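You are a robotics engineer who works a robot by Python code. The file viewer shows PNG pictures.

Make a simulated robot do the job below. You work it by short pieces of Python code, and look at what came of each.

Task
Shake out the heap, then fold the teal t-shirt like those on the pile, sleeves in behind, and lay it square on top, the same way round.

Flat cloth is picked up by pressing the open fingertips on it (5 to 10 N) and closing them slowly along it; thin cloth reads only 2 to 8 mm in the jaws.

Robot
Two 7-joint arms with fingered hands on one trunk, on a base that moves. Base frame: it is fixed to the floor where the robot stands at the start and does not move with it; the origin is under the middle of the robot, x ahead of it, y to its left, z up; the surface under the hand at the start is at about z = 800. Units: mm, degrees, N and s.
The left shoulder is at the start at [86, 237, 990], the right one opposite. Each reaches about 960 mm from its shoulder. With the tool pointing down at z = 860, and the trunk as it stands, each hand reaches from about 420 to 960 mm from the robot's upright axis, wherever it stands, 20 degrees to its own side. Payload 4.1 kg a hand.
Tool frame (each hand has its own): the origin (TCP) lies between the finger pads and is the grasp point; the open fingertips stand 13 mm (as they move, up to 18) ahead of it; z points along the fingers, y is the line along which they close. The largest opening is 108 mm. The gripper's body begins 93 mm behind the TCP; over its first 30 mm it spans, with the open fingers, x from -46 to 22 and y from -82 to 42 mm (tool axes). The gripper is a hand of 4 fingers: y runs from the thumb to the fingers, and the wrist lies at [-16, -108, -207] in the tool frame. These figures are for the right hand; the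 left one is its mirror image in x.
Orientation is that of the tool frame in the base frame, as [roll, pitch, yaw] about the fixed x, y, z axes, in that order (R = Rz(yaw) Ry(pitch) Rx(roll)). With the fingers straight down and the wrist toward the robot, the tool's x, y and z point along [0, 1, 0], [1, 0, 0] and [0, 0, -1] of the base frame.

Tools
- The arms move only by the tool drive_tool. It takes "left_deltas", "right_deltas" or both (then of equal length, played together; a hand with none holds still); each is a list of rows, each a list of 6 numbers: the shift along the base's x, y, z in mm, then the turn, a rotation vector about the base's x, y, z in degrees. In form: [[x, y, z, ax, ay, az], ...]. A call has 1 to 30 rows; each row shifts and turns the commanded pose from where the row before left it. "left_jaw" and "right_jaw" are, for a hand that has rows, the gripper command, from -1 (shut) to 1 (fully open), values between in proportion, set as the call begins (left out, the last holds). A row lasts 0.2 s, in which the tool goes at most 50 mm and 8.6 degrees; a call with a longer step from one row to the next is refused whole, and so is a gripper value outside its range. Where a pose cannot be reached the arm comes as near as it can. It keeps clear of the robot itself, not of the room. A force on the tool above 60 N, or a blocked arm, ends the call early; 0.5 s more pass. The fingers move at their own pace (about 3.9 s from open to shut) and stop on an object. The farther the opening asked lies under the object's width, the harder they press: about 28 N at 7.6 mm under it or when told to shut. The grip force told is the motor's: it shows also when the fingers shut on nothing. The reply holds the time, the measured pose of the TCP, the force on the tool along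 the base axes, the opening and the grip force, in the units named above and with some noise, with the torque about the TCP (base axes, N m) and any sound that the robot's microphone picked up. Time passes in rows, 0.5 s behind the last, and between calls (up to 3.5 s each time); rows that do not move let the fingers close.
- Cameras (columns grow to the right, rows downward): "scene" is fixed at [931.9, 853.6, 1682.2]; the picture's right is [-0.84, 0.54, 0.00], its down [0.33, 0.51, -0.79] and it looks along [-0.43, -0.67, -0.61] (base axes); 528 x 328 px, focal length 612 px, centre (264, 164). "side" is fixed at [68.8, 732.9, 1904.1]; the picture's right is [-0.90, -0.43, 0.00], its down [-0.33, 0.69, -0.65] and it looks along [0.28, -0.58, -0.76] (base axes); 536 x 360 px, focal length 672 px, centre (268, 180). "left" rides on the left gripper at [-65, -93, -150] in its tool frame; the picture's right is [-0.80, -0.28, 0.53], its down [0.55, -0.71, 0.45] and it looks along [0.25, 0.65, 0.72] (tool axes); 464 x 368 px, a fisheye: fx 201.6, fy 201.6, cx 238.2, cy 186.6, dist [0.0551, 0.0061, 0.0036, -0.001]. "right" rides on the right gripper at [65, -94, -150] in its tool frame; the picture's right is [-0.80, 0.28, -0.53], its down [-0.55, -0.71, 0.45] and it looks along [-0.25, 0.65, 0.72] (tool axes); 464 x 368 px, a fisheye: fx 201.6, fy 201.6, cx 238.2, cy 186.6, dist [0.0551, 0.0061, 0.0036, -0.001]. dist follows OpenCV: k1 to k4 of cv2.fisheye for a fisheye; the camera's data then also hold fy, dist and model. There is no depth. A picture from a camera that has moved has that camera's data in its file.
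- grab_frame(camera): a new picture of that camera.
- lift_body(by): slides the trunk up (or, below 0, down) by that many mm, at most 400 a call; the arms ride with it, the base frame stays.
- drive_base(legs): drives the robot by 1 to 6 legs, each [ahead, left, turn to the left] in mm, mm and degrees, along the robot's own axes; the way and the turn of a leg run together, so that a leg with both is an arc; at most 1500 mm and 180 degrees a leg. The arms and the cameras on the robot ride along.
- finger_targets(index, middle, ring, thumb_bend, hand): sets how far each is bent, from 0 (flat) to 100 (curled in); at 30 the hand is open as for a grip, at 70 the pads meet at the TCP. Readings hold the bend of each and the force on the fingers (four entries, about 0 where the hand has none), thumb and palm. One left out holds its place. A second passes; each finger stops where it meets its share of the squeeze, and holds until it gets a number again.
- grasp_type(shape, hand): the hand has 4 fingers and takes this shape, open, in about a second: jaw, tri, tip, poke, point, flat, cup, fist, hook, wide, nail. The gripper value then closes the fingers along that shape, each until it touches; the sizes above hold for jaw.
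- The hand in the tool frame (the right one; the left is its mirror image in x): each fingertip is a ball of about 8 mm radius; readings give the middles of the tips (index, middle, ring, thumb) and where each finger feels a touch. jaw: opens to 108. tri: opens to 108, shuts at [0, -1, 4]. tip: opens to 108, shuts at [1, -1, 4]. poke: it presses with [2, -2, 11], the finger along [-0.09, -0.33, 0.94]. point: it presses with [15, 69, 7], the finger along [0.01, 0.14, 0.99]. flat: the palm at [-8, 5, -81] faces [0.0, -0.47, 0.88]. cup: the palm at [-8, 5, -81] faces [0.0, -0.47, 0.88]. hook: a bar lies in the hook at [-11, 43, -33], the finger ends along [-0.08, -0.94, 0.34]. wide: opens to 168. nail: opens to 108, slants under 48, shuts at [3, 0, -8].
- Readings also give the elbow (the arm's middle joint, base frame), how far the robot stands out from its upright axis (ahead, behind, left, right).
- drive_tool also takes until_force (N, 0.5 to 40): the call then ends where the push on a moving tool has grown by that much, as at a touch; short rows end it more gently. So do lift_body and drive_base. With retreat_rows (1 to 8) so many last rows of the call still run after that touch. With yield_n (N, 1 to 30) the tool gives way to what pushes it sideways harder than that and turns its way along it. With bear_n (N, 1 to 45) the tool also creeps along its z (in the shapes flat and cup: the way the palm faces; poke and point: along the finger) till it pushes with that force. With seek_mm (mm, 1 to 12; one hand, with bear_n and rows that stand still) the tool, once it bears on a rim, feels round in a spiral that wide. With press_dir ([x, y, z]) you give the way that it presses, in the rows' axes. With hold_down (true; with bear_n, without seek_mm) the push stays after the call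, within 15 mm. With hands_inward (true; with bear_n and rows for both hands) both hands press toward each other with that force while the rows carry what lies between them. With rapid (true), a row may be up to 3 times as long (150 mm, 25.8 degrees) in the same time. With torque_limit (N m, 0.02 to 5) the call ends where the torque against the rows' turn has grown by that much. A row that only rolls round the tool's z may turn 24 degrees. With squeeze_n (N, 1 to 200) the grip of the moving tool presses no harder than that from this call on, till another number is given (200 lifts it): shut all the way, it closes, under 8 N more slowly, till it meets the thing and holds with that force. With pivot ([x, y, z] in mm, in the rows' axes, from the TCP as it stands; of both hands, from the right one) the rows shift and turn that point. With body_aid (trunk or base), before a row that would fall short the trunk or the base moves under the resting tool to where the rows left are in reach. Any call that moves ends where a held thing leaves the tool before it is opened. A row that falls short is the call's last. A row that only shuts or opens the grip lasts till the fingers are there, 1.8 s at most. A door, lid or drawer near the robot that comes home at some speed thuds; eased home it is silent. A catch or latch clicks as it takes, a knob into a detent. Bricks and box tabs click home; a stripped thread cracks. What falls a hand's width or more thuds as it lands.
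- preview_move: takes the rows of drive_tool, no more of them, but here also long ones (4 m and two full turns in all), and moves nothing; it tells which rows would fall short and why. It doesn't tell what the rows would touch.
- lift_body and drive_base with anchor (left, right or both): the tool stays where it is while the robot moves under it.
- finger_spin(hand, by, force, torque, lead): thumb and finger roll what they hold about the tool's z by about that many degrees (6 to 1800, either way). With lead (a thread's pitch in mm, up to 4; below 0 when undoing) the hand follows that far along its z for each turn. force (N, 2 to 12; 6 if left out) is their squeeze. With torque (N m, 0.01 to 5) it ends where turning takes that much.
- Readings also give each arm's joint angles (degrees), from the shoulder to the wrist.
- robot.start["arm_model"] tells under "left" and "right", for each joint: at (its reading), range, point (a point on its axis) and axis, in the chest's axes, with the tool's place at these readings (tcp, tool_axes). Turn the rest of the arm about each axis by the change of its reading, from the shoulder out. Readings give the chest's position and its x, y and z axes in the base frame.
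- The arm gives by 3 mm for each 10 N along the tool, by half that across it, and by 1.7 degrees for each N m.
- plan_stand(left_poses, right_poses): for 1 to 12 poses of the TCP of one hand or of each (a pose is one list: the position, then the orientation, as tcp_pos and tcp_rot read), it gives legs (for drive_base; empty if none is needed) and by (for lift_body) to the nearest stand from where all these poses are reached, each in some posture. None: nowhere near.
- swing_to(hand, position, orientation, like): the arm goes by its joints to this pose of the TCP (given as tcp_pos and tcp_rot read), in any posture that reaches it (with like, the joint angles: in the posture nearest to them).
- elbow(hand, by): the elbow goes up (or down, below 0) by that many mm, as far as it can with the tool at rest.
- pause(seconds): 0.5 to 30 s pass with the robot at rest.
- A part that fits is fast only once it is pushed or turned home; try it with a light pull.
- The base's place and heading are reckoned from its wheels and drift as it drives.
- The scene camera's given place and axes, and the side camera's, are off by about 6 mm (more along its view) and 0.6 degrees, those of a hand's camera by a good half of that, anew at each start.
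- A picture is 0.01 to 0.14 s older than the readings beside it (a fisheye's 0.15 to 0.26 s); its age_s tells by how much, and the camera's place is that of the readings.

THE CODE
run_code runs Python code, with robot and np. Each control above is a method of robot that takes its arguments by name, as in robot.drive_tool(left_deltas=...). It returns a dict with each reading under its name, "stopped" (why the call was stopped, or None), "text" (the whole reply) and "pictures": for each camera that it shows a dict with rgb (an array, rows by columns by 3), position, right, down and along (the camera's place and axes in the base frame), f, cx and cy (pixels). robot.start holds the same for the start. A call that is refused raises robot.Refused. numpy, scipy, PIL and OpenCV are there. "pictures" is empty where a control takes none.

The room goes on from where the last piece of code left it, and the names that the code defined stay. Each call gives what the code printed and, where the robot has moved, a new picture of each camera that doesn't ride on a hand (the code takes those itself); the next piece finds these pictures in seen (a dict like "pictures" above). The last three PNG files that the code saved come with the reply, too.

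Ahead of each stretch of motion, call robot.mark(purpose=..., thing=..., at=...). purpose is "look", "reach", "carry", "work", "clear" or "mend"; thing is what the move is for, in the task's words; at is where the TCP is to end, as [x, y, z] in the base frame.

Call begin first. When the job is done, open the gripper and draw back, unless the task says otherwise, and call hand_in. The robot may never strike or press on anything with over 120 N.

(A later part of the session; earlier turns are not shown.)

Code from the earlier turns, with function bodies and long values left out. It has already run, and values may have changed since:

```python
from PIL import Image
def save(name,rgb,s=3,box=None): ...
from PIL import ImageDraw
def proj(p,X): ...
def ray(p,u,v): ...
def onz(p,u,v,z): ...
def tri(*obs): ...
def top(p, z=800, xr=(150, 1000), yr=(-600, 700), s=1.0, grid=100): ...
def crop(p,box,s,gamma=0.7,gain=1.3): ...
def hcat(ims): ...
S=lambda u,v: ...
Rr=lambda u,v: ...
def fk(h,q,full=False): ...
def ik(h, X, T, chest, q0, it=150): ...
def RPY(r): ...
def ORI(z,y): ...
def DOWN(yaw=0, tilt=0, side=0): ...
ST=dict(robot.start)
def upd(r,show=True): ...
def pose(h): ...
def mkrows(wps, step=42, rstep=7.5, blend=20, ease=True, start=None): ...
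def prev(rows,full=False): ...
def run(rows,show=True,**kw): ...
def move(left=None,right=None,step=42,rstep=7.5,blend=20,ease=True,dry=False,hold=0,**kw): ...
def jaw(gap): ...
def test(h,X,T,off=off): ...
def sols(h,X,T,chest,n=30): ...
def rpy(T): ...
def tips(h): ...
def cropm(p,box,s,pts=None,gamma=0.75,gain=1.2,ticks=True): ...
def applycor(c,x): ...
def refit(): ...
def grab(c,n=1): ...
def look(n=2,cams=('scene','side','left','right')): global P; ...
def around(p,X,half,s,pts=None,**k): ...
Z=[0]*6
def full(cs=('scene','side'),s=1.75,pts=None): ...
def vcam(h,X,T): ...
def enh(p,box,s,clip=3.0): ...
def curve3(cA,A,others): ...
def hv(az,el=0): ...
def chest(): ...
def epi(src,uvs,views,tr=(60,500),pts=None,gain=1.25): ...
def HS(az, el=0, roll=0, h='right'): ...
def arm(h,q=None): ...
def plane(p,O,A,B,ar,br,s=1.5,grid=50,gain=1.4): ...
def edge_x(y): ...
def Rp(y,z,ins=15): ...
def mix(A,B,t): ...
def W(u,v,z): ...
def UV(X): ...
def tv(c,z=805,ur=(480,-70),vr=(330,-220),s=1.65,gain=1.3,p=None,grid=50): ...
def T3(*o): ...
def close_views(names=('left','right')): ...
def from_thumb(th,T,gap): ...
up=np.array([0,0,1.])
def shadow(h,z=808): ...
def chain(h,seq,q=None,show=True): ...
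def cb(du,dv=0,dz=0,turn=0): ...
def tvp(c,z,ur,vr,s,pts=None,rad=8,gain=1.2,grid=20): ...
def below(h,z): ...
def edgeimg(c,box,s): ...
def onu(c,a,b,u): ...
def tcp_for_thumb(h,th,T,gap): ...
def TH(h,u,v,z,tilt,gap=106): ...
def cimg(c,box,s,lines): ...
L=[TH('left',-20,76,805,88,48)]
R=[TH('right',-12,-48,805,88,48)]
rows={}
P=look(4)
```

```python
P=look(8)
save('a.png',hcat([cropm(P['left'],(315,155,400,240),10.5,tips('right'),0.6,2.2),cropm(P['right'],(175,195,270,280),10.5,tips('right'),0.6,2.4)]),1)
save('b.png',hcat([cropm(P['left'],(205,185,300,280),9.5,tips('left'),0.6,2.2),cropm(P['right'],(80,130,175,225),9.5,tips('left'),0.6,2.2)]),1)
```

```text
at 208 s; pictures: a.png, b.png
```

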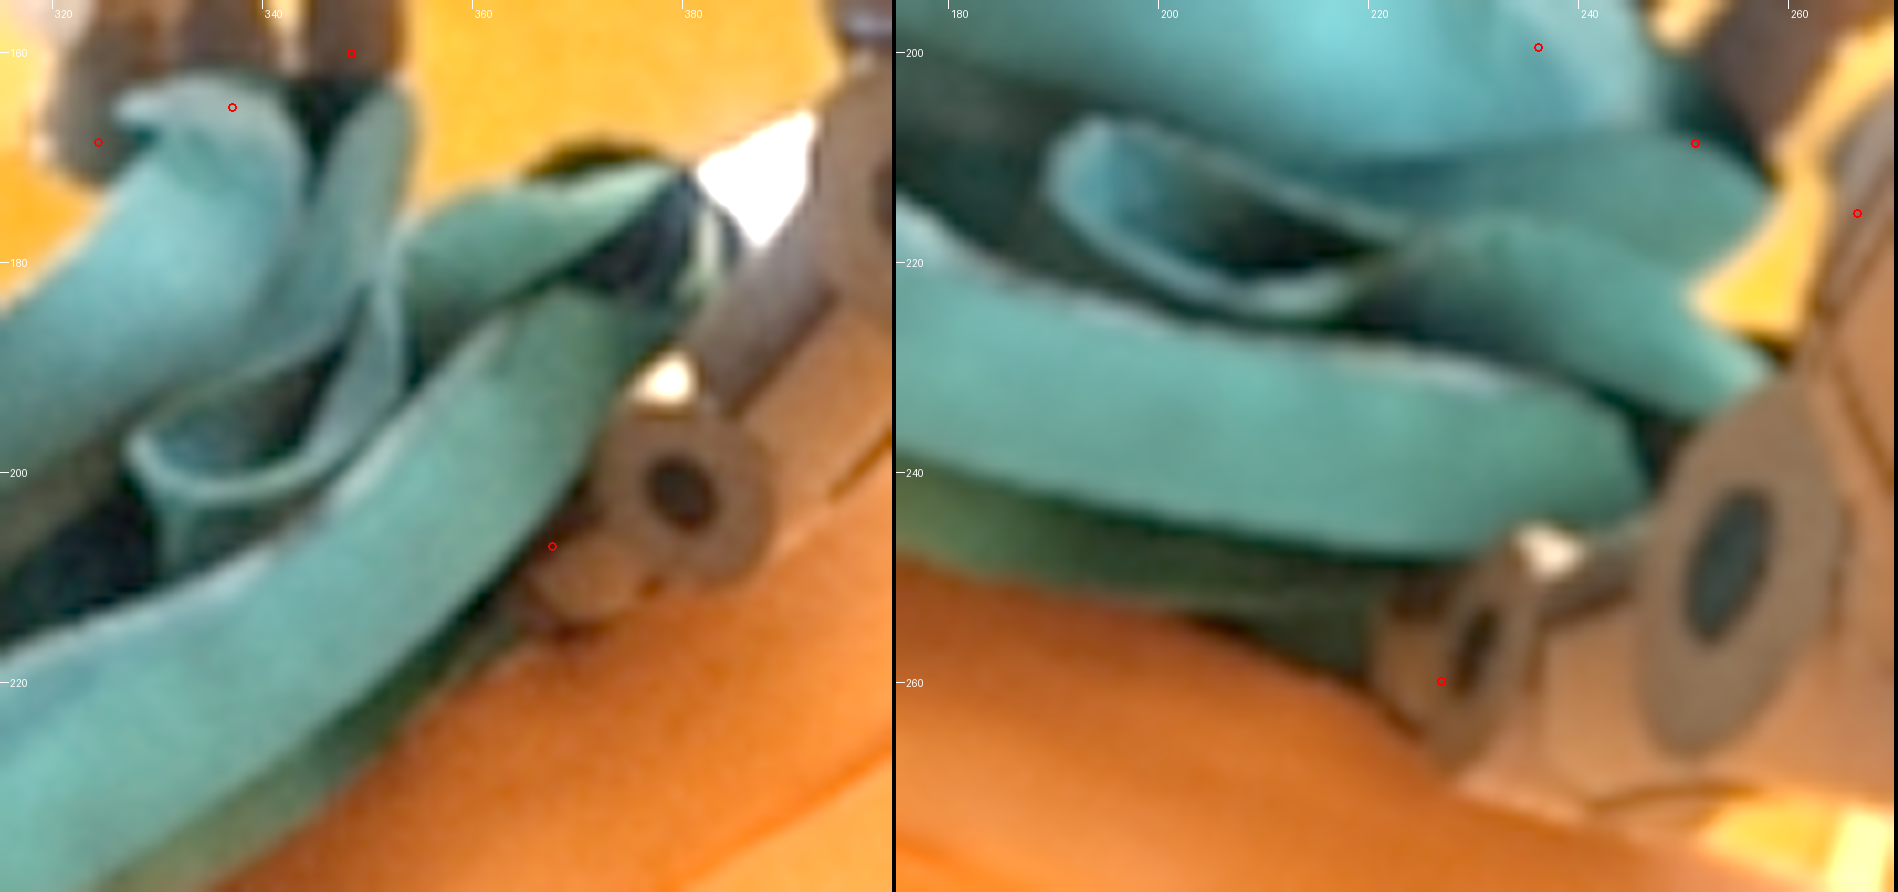

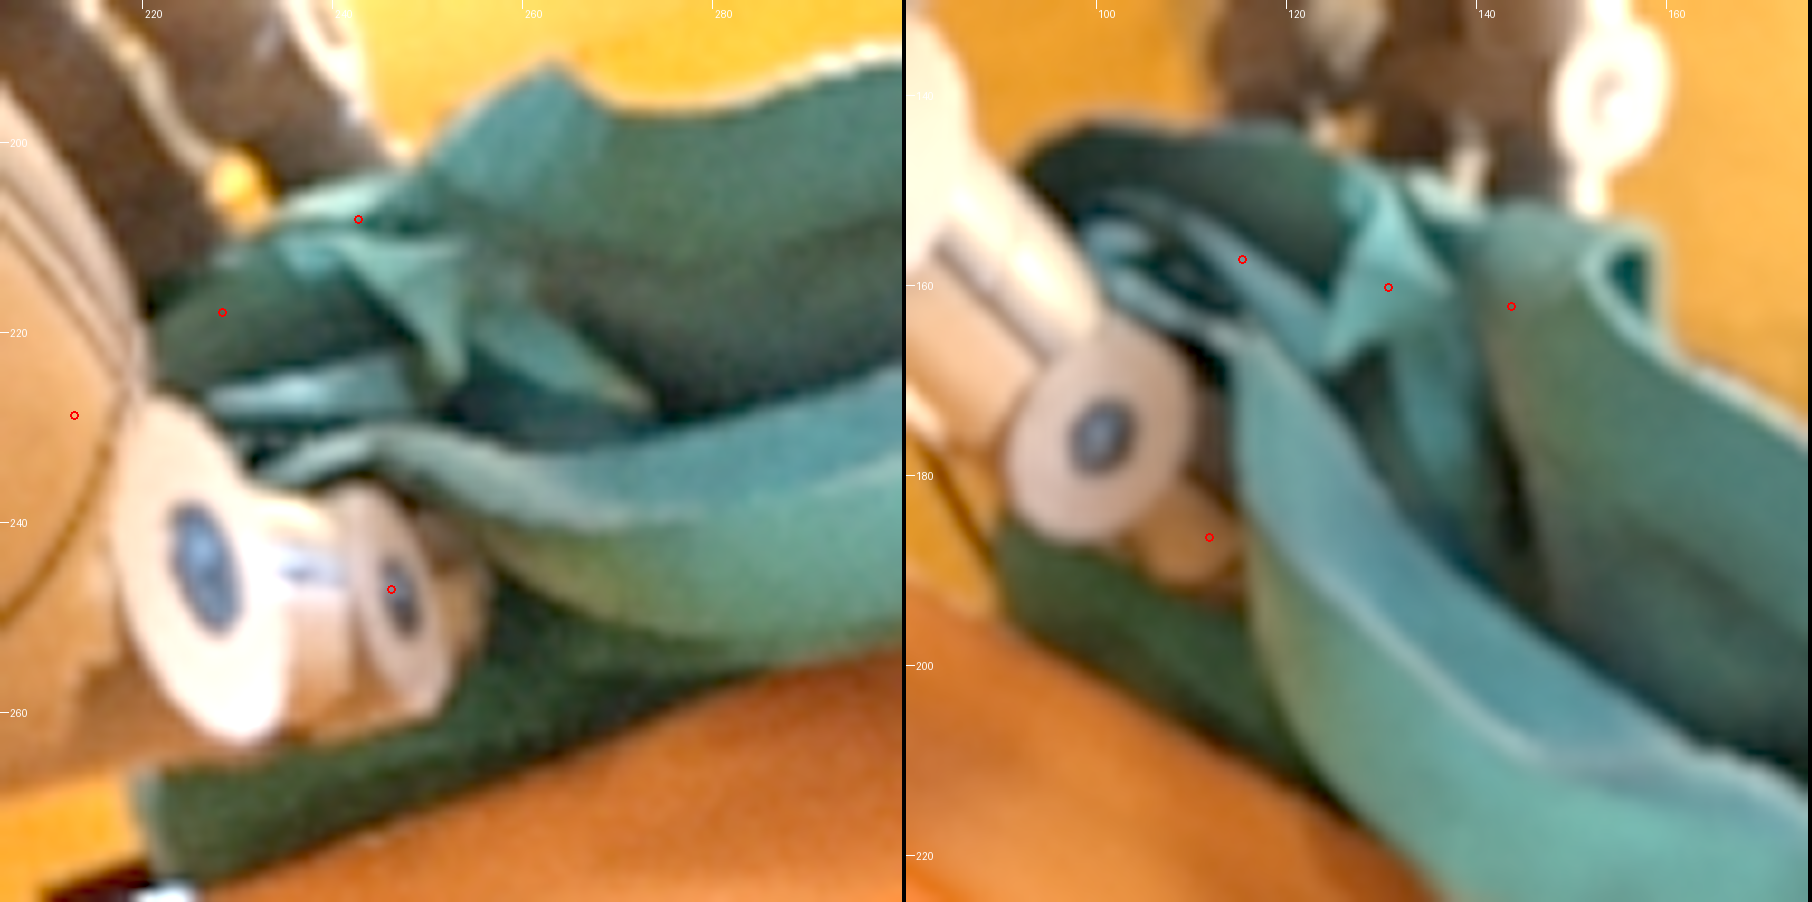

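```python
print('L neck'); T3(('left',263,192),('right',155,155))
print('L shoulder'); T3(('left',246,204),('right',140,152)); T3(('left',234,208),('right',132,149))
print('L flap hem tip'); T3(('left',253,225),('right',124.5,169))
print('L hem'); T3(('left',246,230),('right',116,165))
print('R neck'); T3(('left',326,165),('right',232,191))
print('R corner'); T3(('left',353,163),('right',257,211))
print('R flap hem'); T3(('left',327,197),('right',190,211))
save('a.png',hcat([cropm(P['scene'],(310,125,400,205),10,None,0.7,1.7),cropm(P['side'],(325,215,415,325),8,None,0.7,1.7)]),1)
```

```text
L neck
[-51.   43.4 845.3] [138.8  34.9 845.3] [[-0.6, -1.7], [-0.9, 1.6]]
L shoulder
[-45.   60.4 845.4] [142.1  52.6 845.4] [[-0.7, -2.3], [-1.2, 2.0]]
[-41.6  71.6 848. ] [143.7  64.2 848. ] [[-0.5, -1.6], [-0.8, 1.4]]
L flap hem tip
[-43.2  61.9 824.6] [143.6  54.4 824.6] [[-0.6, -1.9], [-1.0, 1.6]]
L hem
[-47.   68.4 821.6] [138.9  60.2 821.6] [[-0.8, -2.7], [-1.4, 2.2]]
R neck
[-33.4 -28.3 856.9] [167.4 -33.2 856.9] [[-0.4, -1.2], [-0.6, 1.2]]
R corner
[-32.2 -55.8 847.5] [172.9 -60.2 847.5] [[-0.6, -2.0], [-1.1, 2.0]]
R flap hem
[-40.6  -4.7 819.4] [156.6 -11.  819.4] [[0.2, 0.4], [0.2, -0.5]]
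at 208 s; pictures: a.png
```

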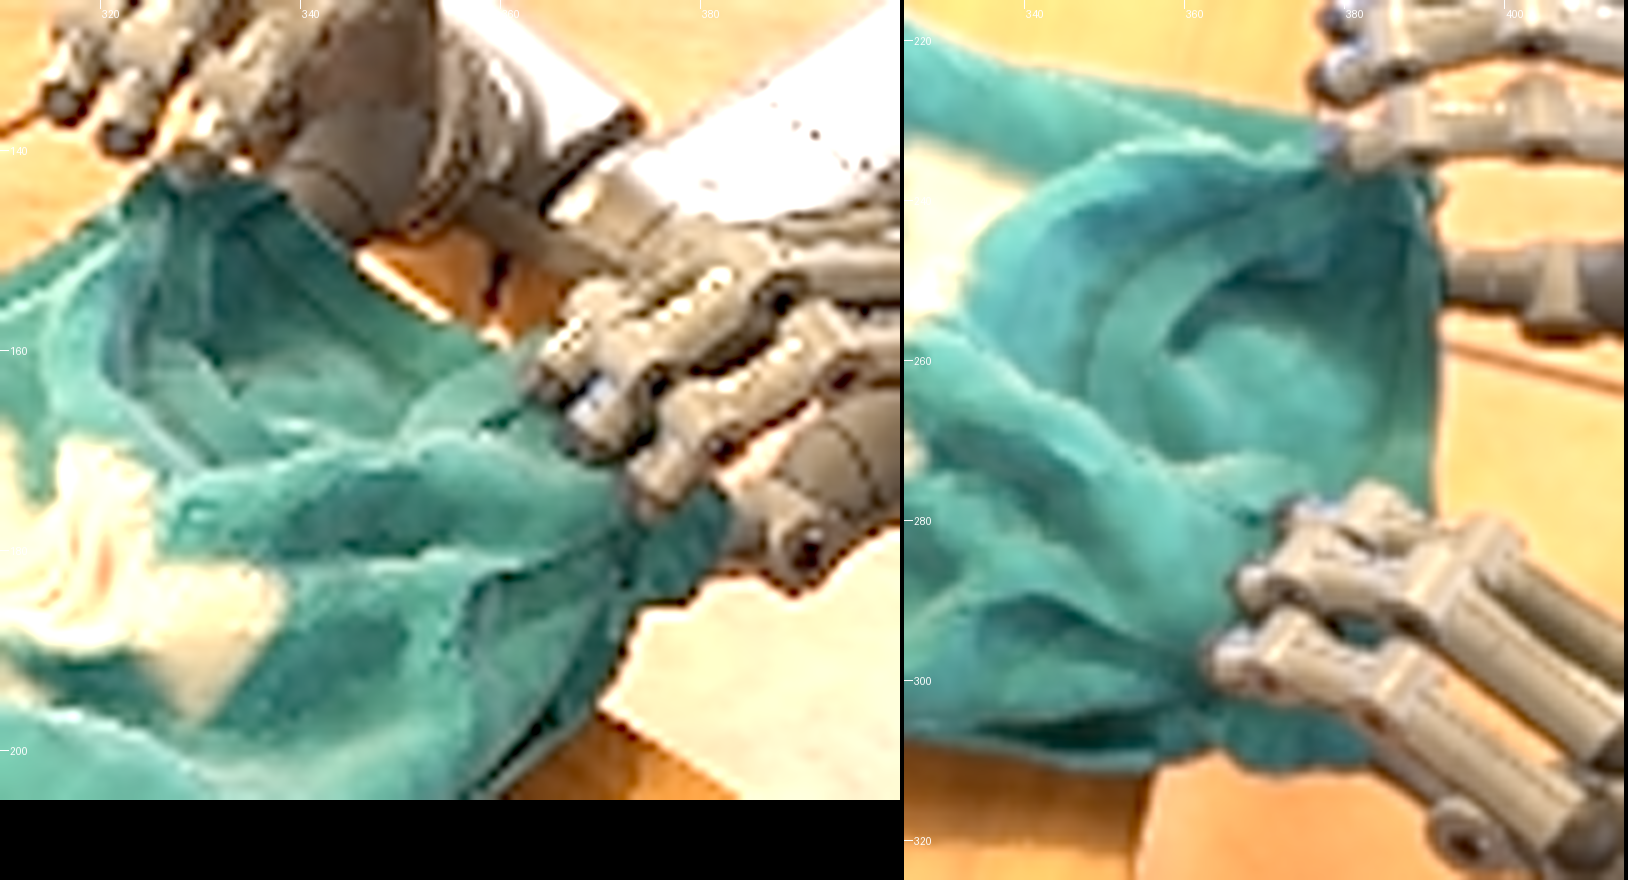

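```python
TL=DOWN(-10,88,0); TR=DOWN(26,88,0)
XL=pose('left')[0]; XR=pose('right')[0]
def lin(a,b,n): return [list(np.round((b-a)/n,2))+[0,0,0]]*n
R1=W(-10,-48,836); R2=W(-11,-53,828)
rows={'right':lin(XR,R1,4)+lin(R1,R2,5)+[Z]*3,'left':[Z]*4+lin(XL,W(-21,94,832),7)+[Z]}
r=run(rows,right_jaw=-1)
P=look(4)
save('a.png',hcat([cropm(P['left'],(190,140,410,310),4.2,None,0.75,1.7),cropm(P['right'],(55,130,275,310),4.2,None,0.75,1.7)]),1)
save('b.png',hcat([cropm(P['scene'],(235,110,415,250),5.4,None,0.7,1.5),cropm(P['side'],(245,180,435,335),4.7,None,0.7,1.5)]),1)
for h in ('left','right'):
    print(h,UV(pose(h)[0]),[UV(t).tolist() for t in tips(h)])
```

```text
t 211.8 stopped: None
  left [160.4, 89.2, 831.7] [91.9, -0.2, 80.1] F [0.7, -1.5, 0.5] gap 11.0 grip 0.7 ff [0.0, 0.0, 0.1, 0.0, 0.0, 0.0] q [54.0, 24.0, -100.0, 80.0, -71.0, -96.0, 129.0]
  right [194.2, -54.7, 828.4] [92.0, -0.1, 115.9] F [1.1, 0.1, -2.7] gap 0.0 grip 27.7 ff [0.0, 0.0, 0.0, 0.1, 0.0, 0.0] q [6.0, 8.0, -13.0, 89.0, -6.0, 34.0, 20.0]
  > left joints allow a turn about the tool's z of: [190.0, -90.0]
  > right joints allow a turn about the tool's z of: [30.0, -210.0]
left [-21.2  93.7 831.7] [[-20.1, 83.7, 844.4], [-13.9, 101.2, 843.3], [-11.5, 118.9, 839.1], [-18.4, 92.4, 815.5]]
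right [-10.3 -53.7 828.4] [[-7.8, -43.3, 833.9], [-3.2, -62.8, 832.2], [-0.6, -80.9, 829.2], [-7.4, -52.8, 814.3]]
at 212 s; pictures: scene, side, a.png, b.png
```

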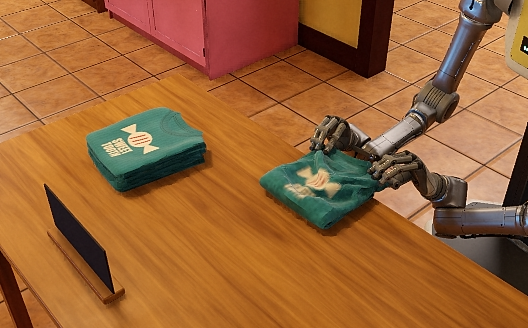

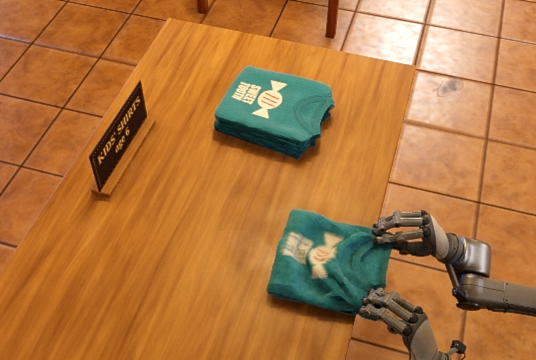

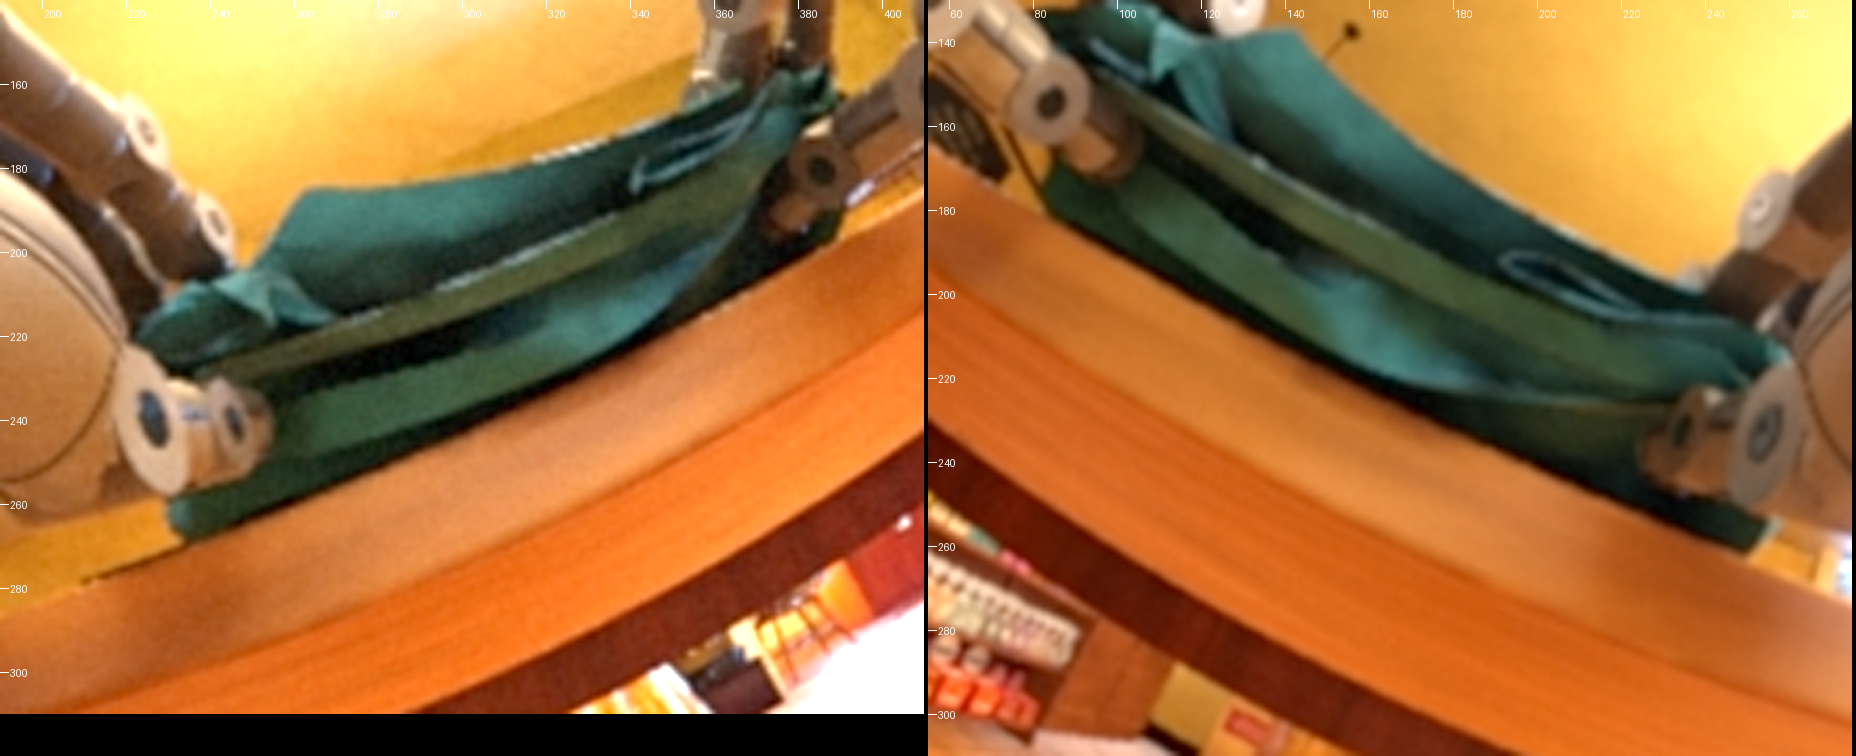

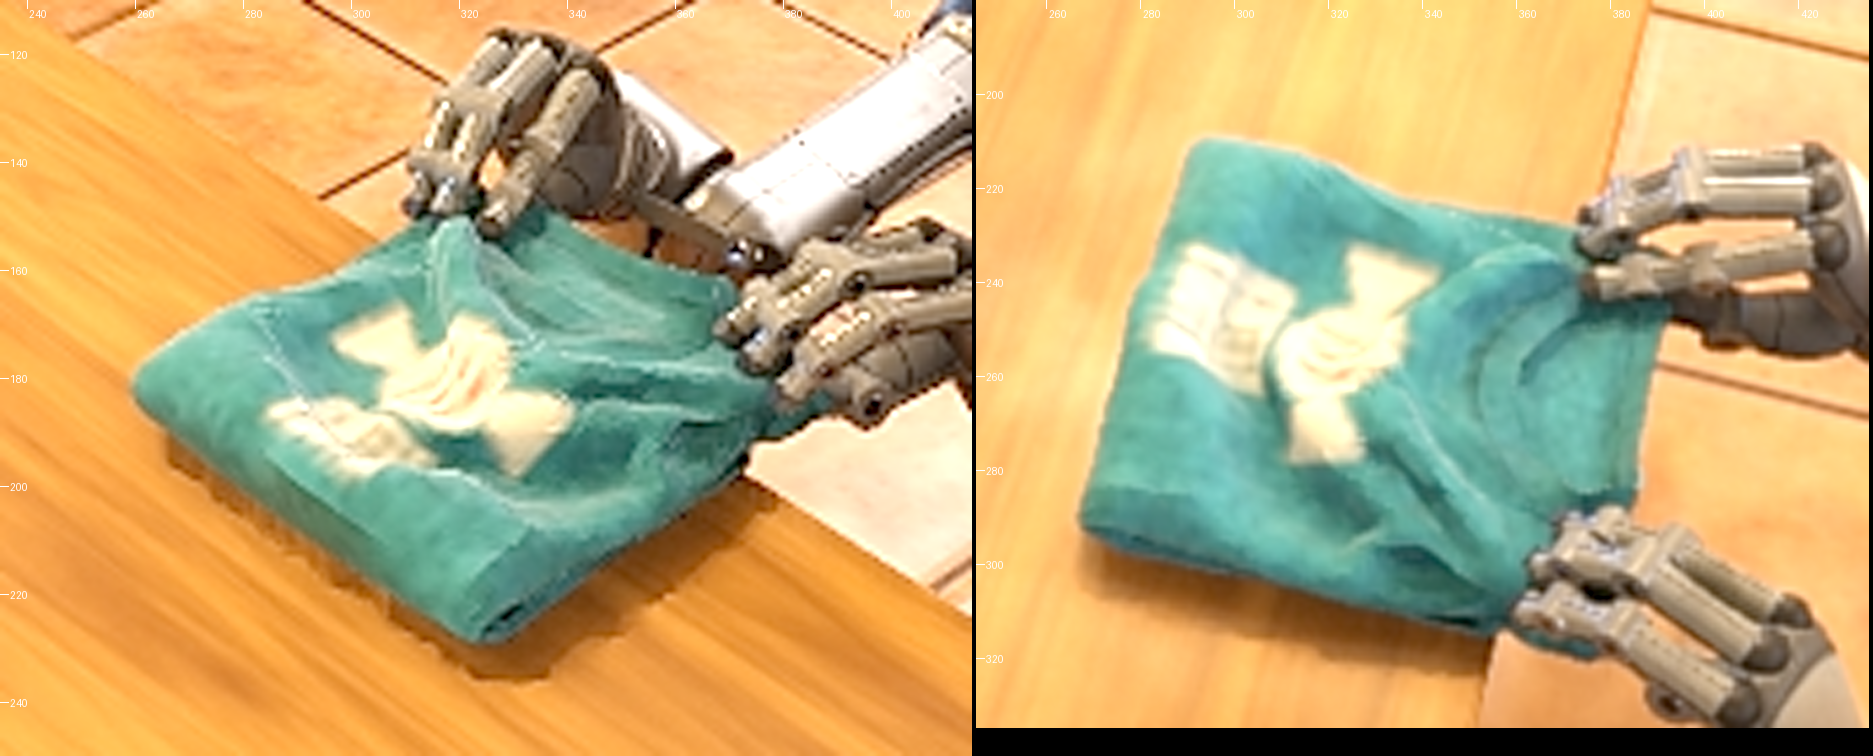

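```python
P=look(10)
save('a.png',hcat([cropm(P['left'],(210,180,320,280),8.5,tips('left'),0.6,2.4),cropm(P['right'],(65,120,175,230),8.5,tips('left'),0.6,2.4)]),1)
```

```text
at 212 s; pictures: a.png
```

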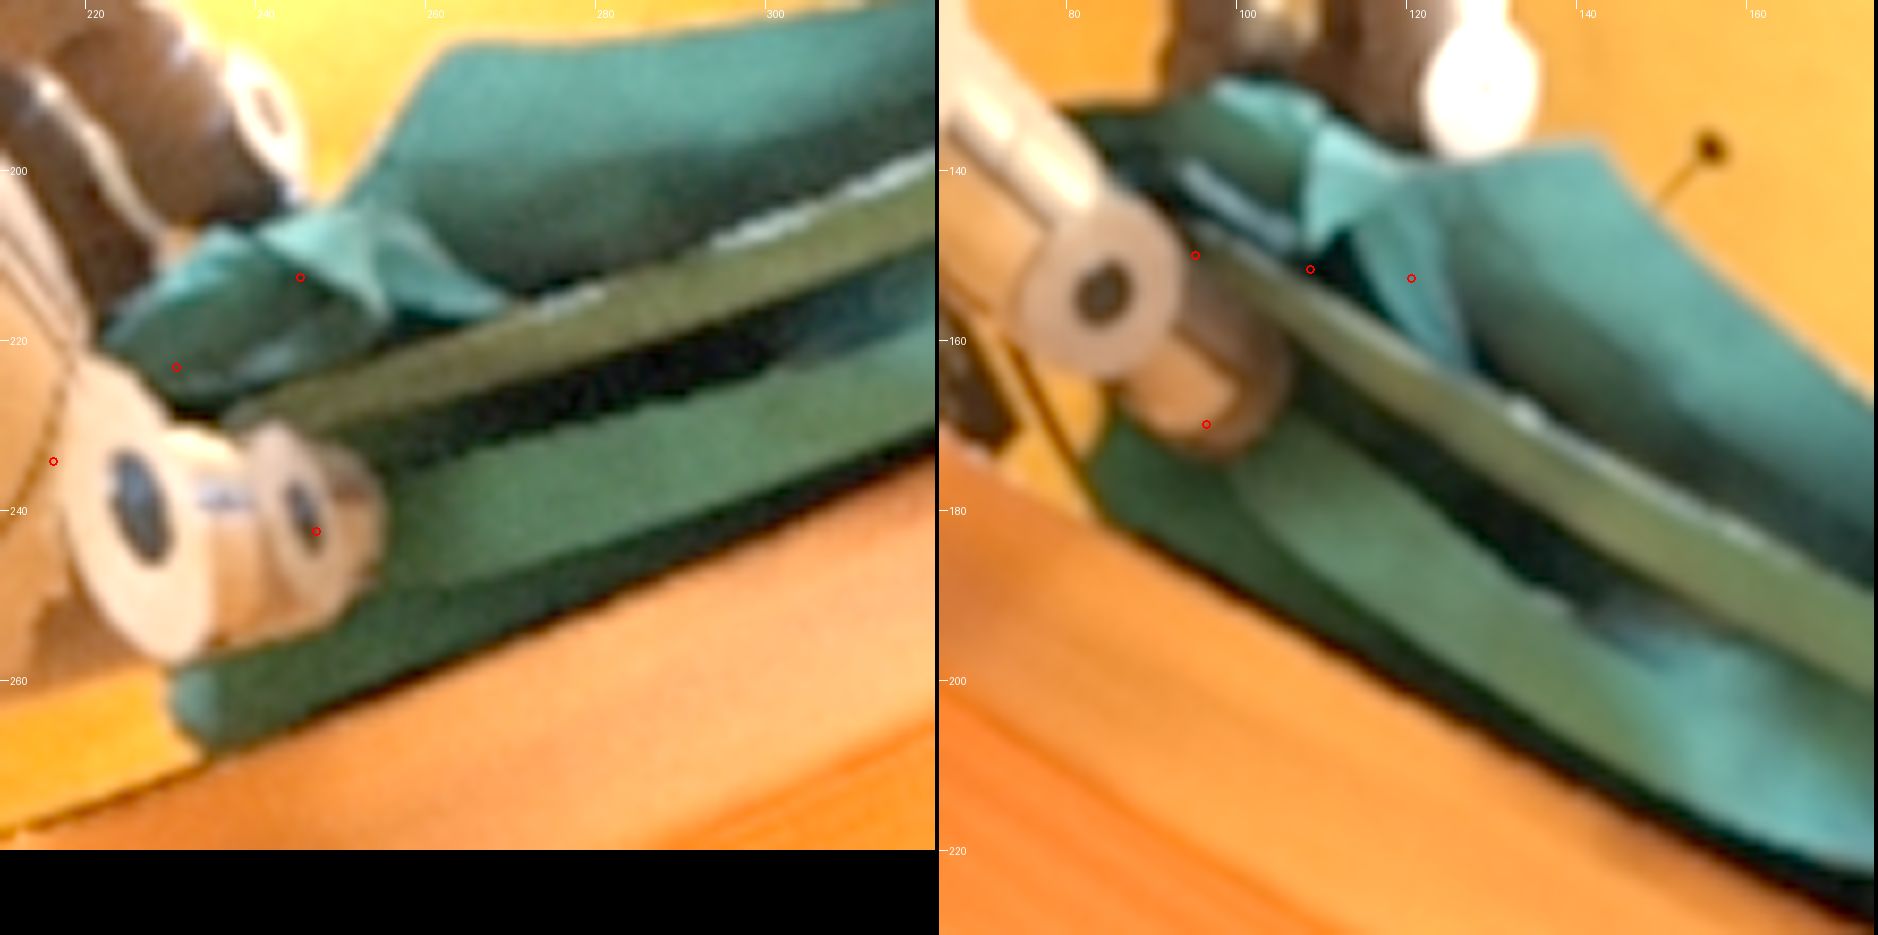

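```python
r=run({'left':[Z]*3},left_jaw=-1)
P=look(6)
print(ST['left_fingertips'],ST['right_fingertips'])
for a,b in [(210,78),(297,48),(367,76),(385,68),(330,60)]: print('floor',a,b,onz(P['scene'],a,b,0))
save('a.png',hcat([top(P[c],858,(380,690),(-440,-160),3.2,50) for c in ('scene','side')]),1)
save('b.png',hcat([cropm(P['scene'],(75,95,220,205),6.3,None,0.8,1.3),cropm(P['side'],(200,55,345,170),6.3,None,0.8,1.3)]),1)
```

```text
t 213.1 stopped: None
  left [160.5, 89.4, 831.7] [91.9, -0.2, 80.1] F [0.8, -1.4, 0.4] gap 4.4 grip 28.0 ff [0.1, 0.1, 0.0, 0.0, 0.0, 0.1] q [54.0, 24.0, -100.0, 80.0, -71.0, -96.0, 129.0]
  right [194.2, -54.6, 828.4] [92.0, -0.1, 115.9] F [1.0, 0.0, -2.6] gap 0.0 grip 28.3 ff [0.0, 0.0, 0.1, 0.1, 0.1, 0.0] q [6.0, 8.0, -13.0, 89.0, -6.0, 34.0, 20.0]
  > left joints allow a turn about the tool's z of: [190.0, -90.0]
[[-14.8, 5.8, 3.0], [8.8, 11.1, 4.9], [28.0, 5.9, -0.1], [-0.9, -10.1, 2.1]] [[9.3, 5.7, 5.3], [-10.7, 4.0, 4.1], [-28.8, 0.9, 1.4], [0.0, -14.0, 3.6]]
floor 210 78 [ -417.7601899  -1835.97336956     0.        ]
floor 297 48 [-1029.67125215 -1868.10589275     0.        ]
floor 367 76 [-1157.18732453 -1373.91000788     0.        ]
floor 385 68 [-1302.07566957 -1388.59106383     0.        ]
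floor 330 60 [-1101.28176087 -1637.13763495     0.        ]
at 214 s; pictures: scene, side, a.png, b.png
```

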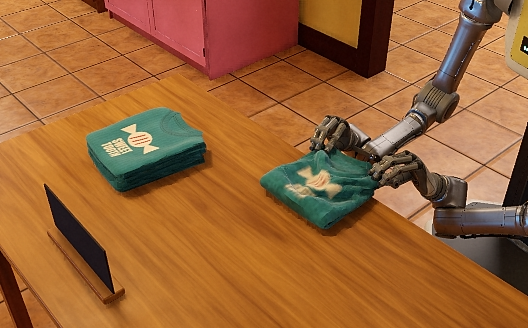

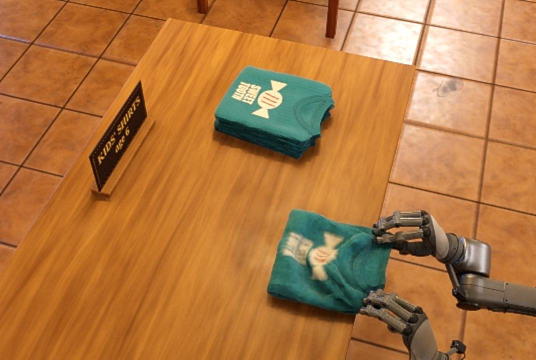

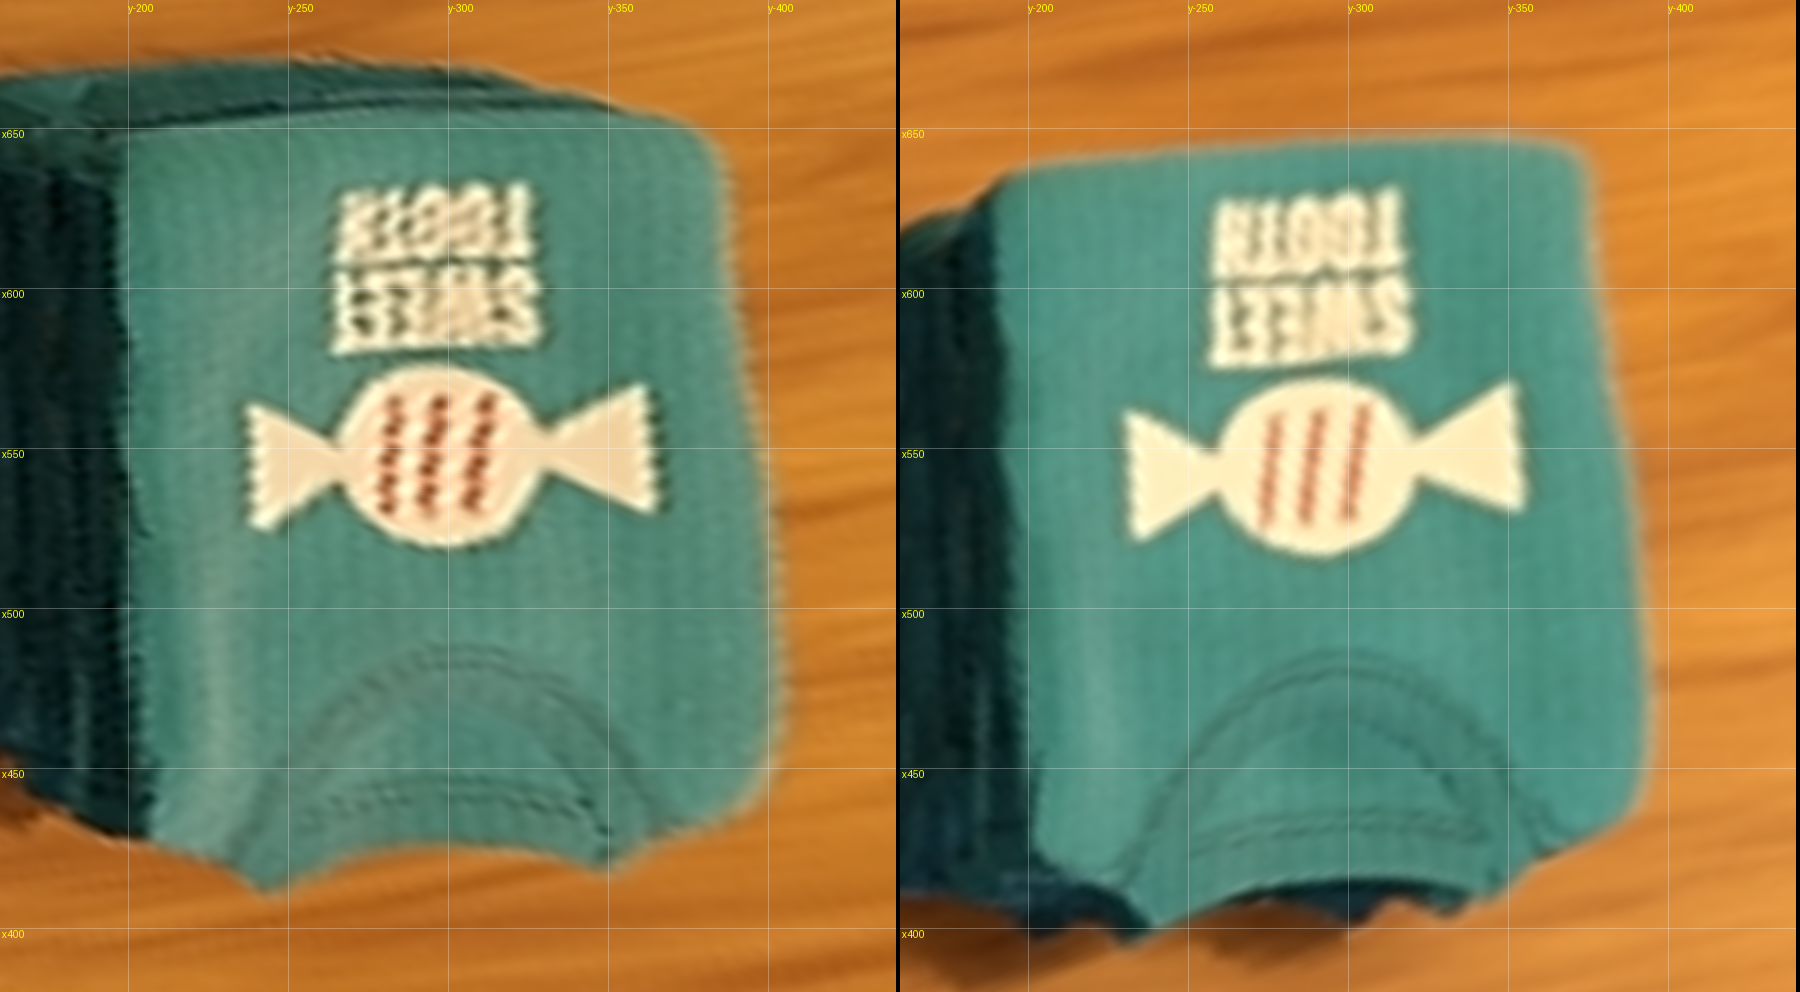

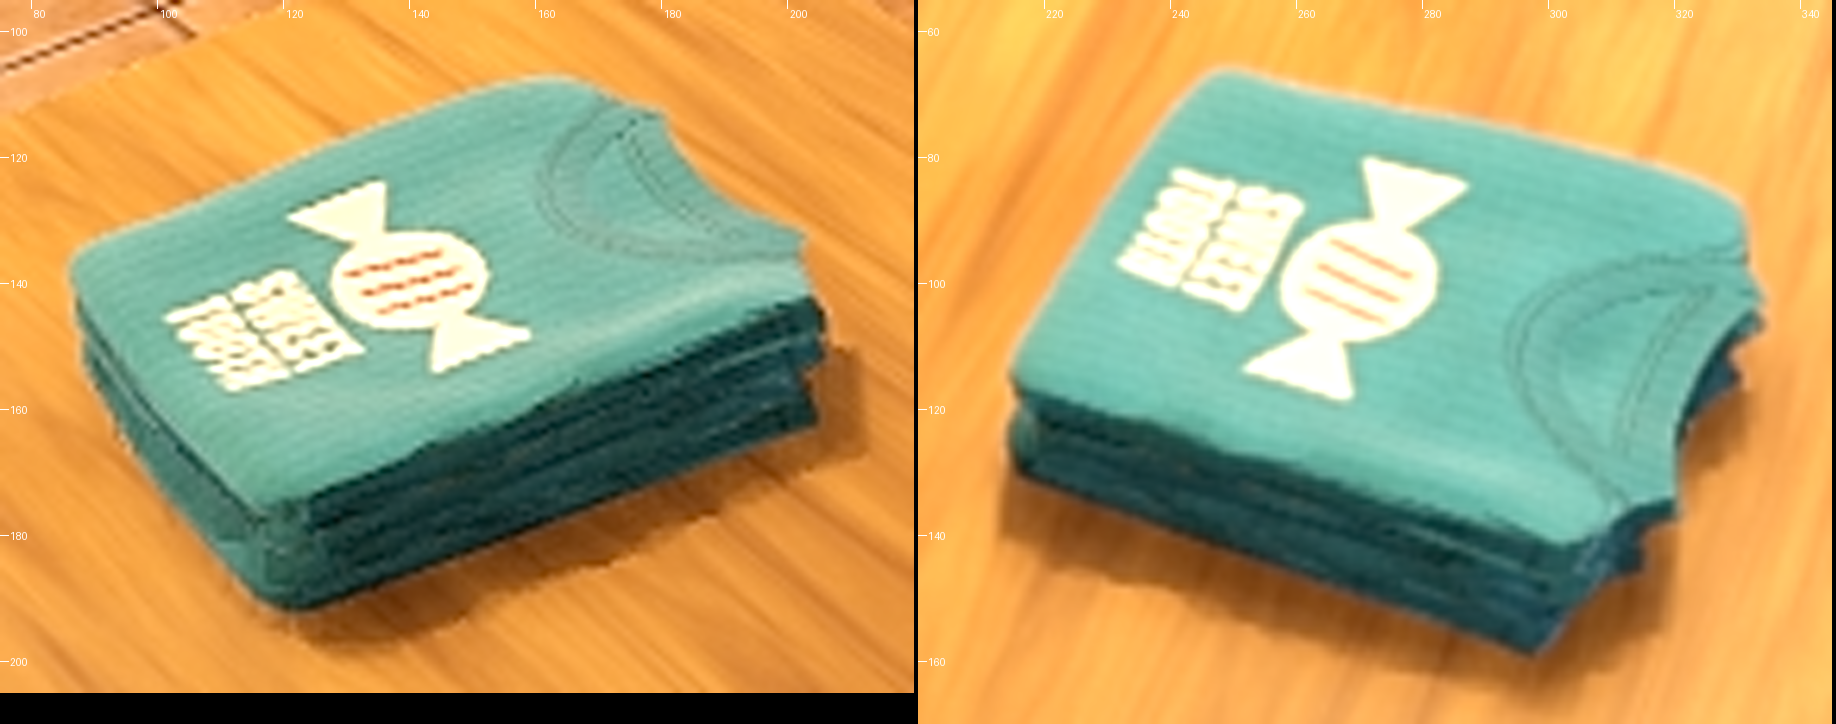

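```python
robot.mark(purpose='carry',thing='folded teal t-shirt, onto the pile',at=[452.,-225.,878.])
def pair(C,psi,tilt,sp=147,dl=(0,0),dr=(0,0),yl=-19,yr=17):
    C=np.array(C,float); a=np.array([np.cos(np.radians(psi)),np.sin(np.radians(psi)),0]); b=np.array([-a[1],a[0],0])
    return (C+b*sp/2+a*dl[0]+up*dl[1],DOWN(psi+yl,tilt,0)),(C-b*sp/2+a*dr[0]+up*dr[1],DOWN(psi+yr,tilt,0))
def both(seq,**kw):
    return move(left=[s[0] for s in seq],right=[s[1] for s in seq],**kw)
seq=[pair(W(4,20,885),9,67,dl=(-4,2),dr=(4,-2)),pair(W(48,20,948),9,46,dl=(-2,2),dr=(2,-2))]
r=both(seq,step=22,rstep=6,dry=True)
if 'every row' in r['text']:
    r=both(seq,step=22,rstep=6)
    P=look(3)
    save('a.png',hcat([cropm(P['left'],(170,110,430,368),3.5,None,0.7,1.5),cropm(P['right'],(50,110,310,368),3.5,None,0.7,1.5)]),1)
    save('b.png',hcat([cropm(P['scene'],(235,90,415,250),5.2,None,0.7,1.5),cropm(P['side'],(245,170,435,335),4.7,None,0.7,1.5)]),1)
```

```text
9 rows
preview: every row is in reach
left fingertips at the last pose, as now bent (base frame): [[234.0, 89.0, 954.0], [239.0, 106.0, 954.0], [235.0, 126.0, 952.0], [222.0, 99.0, 942.0]]
right fingertips at the last pose, as now bent (base frame): [[256.0, -33.0, 946.0], [264.0, -52.0, 945.0], [267.0, -70.0, 946.0], [247.0, -48.0, 933.0]]
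t 215.9 stopped: None
  left [227.3, 98.8, 950.3] [134.1, 0.1, 79.9] F [1.5, -2.4, 1.4] gap 2.2 grip 28.0 ff [0.0, 0.0, 0.0, 0.0, 0.0, 0.0] q [70.0, 39.0, -84.0, 113.0, -13.0, -77.0, 101.0]
  right [253.4, -45.0, 945.2] [134.2, -0.2, 116.1] F [-0.7, 2.8, -0.4] gap 0.0 grip 27.8 ff [0.0, 0.1, 0.1, 0.1, 0.0, 0.0] q [31.0, 41.0, -31.0, 115.0, 10.0, -38.0, 42.0]
  > left joints allow a turn about the tool's z of: [220.0, -90.0]
  > right joints allow a turn about the tool's z of: [70.0, -310.0]
at 216 s; pictures: scene, side, a.png, b.png
```

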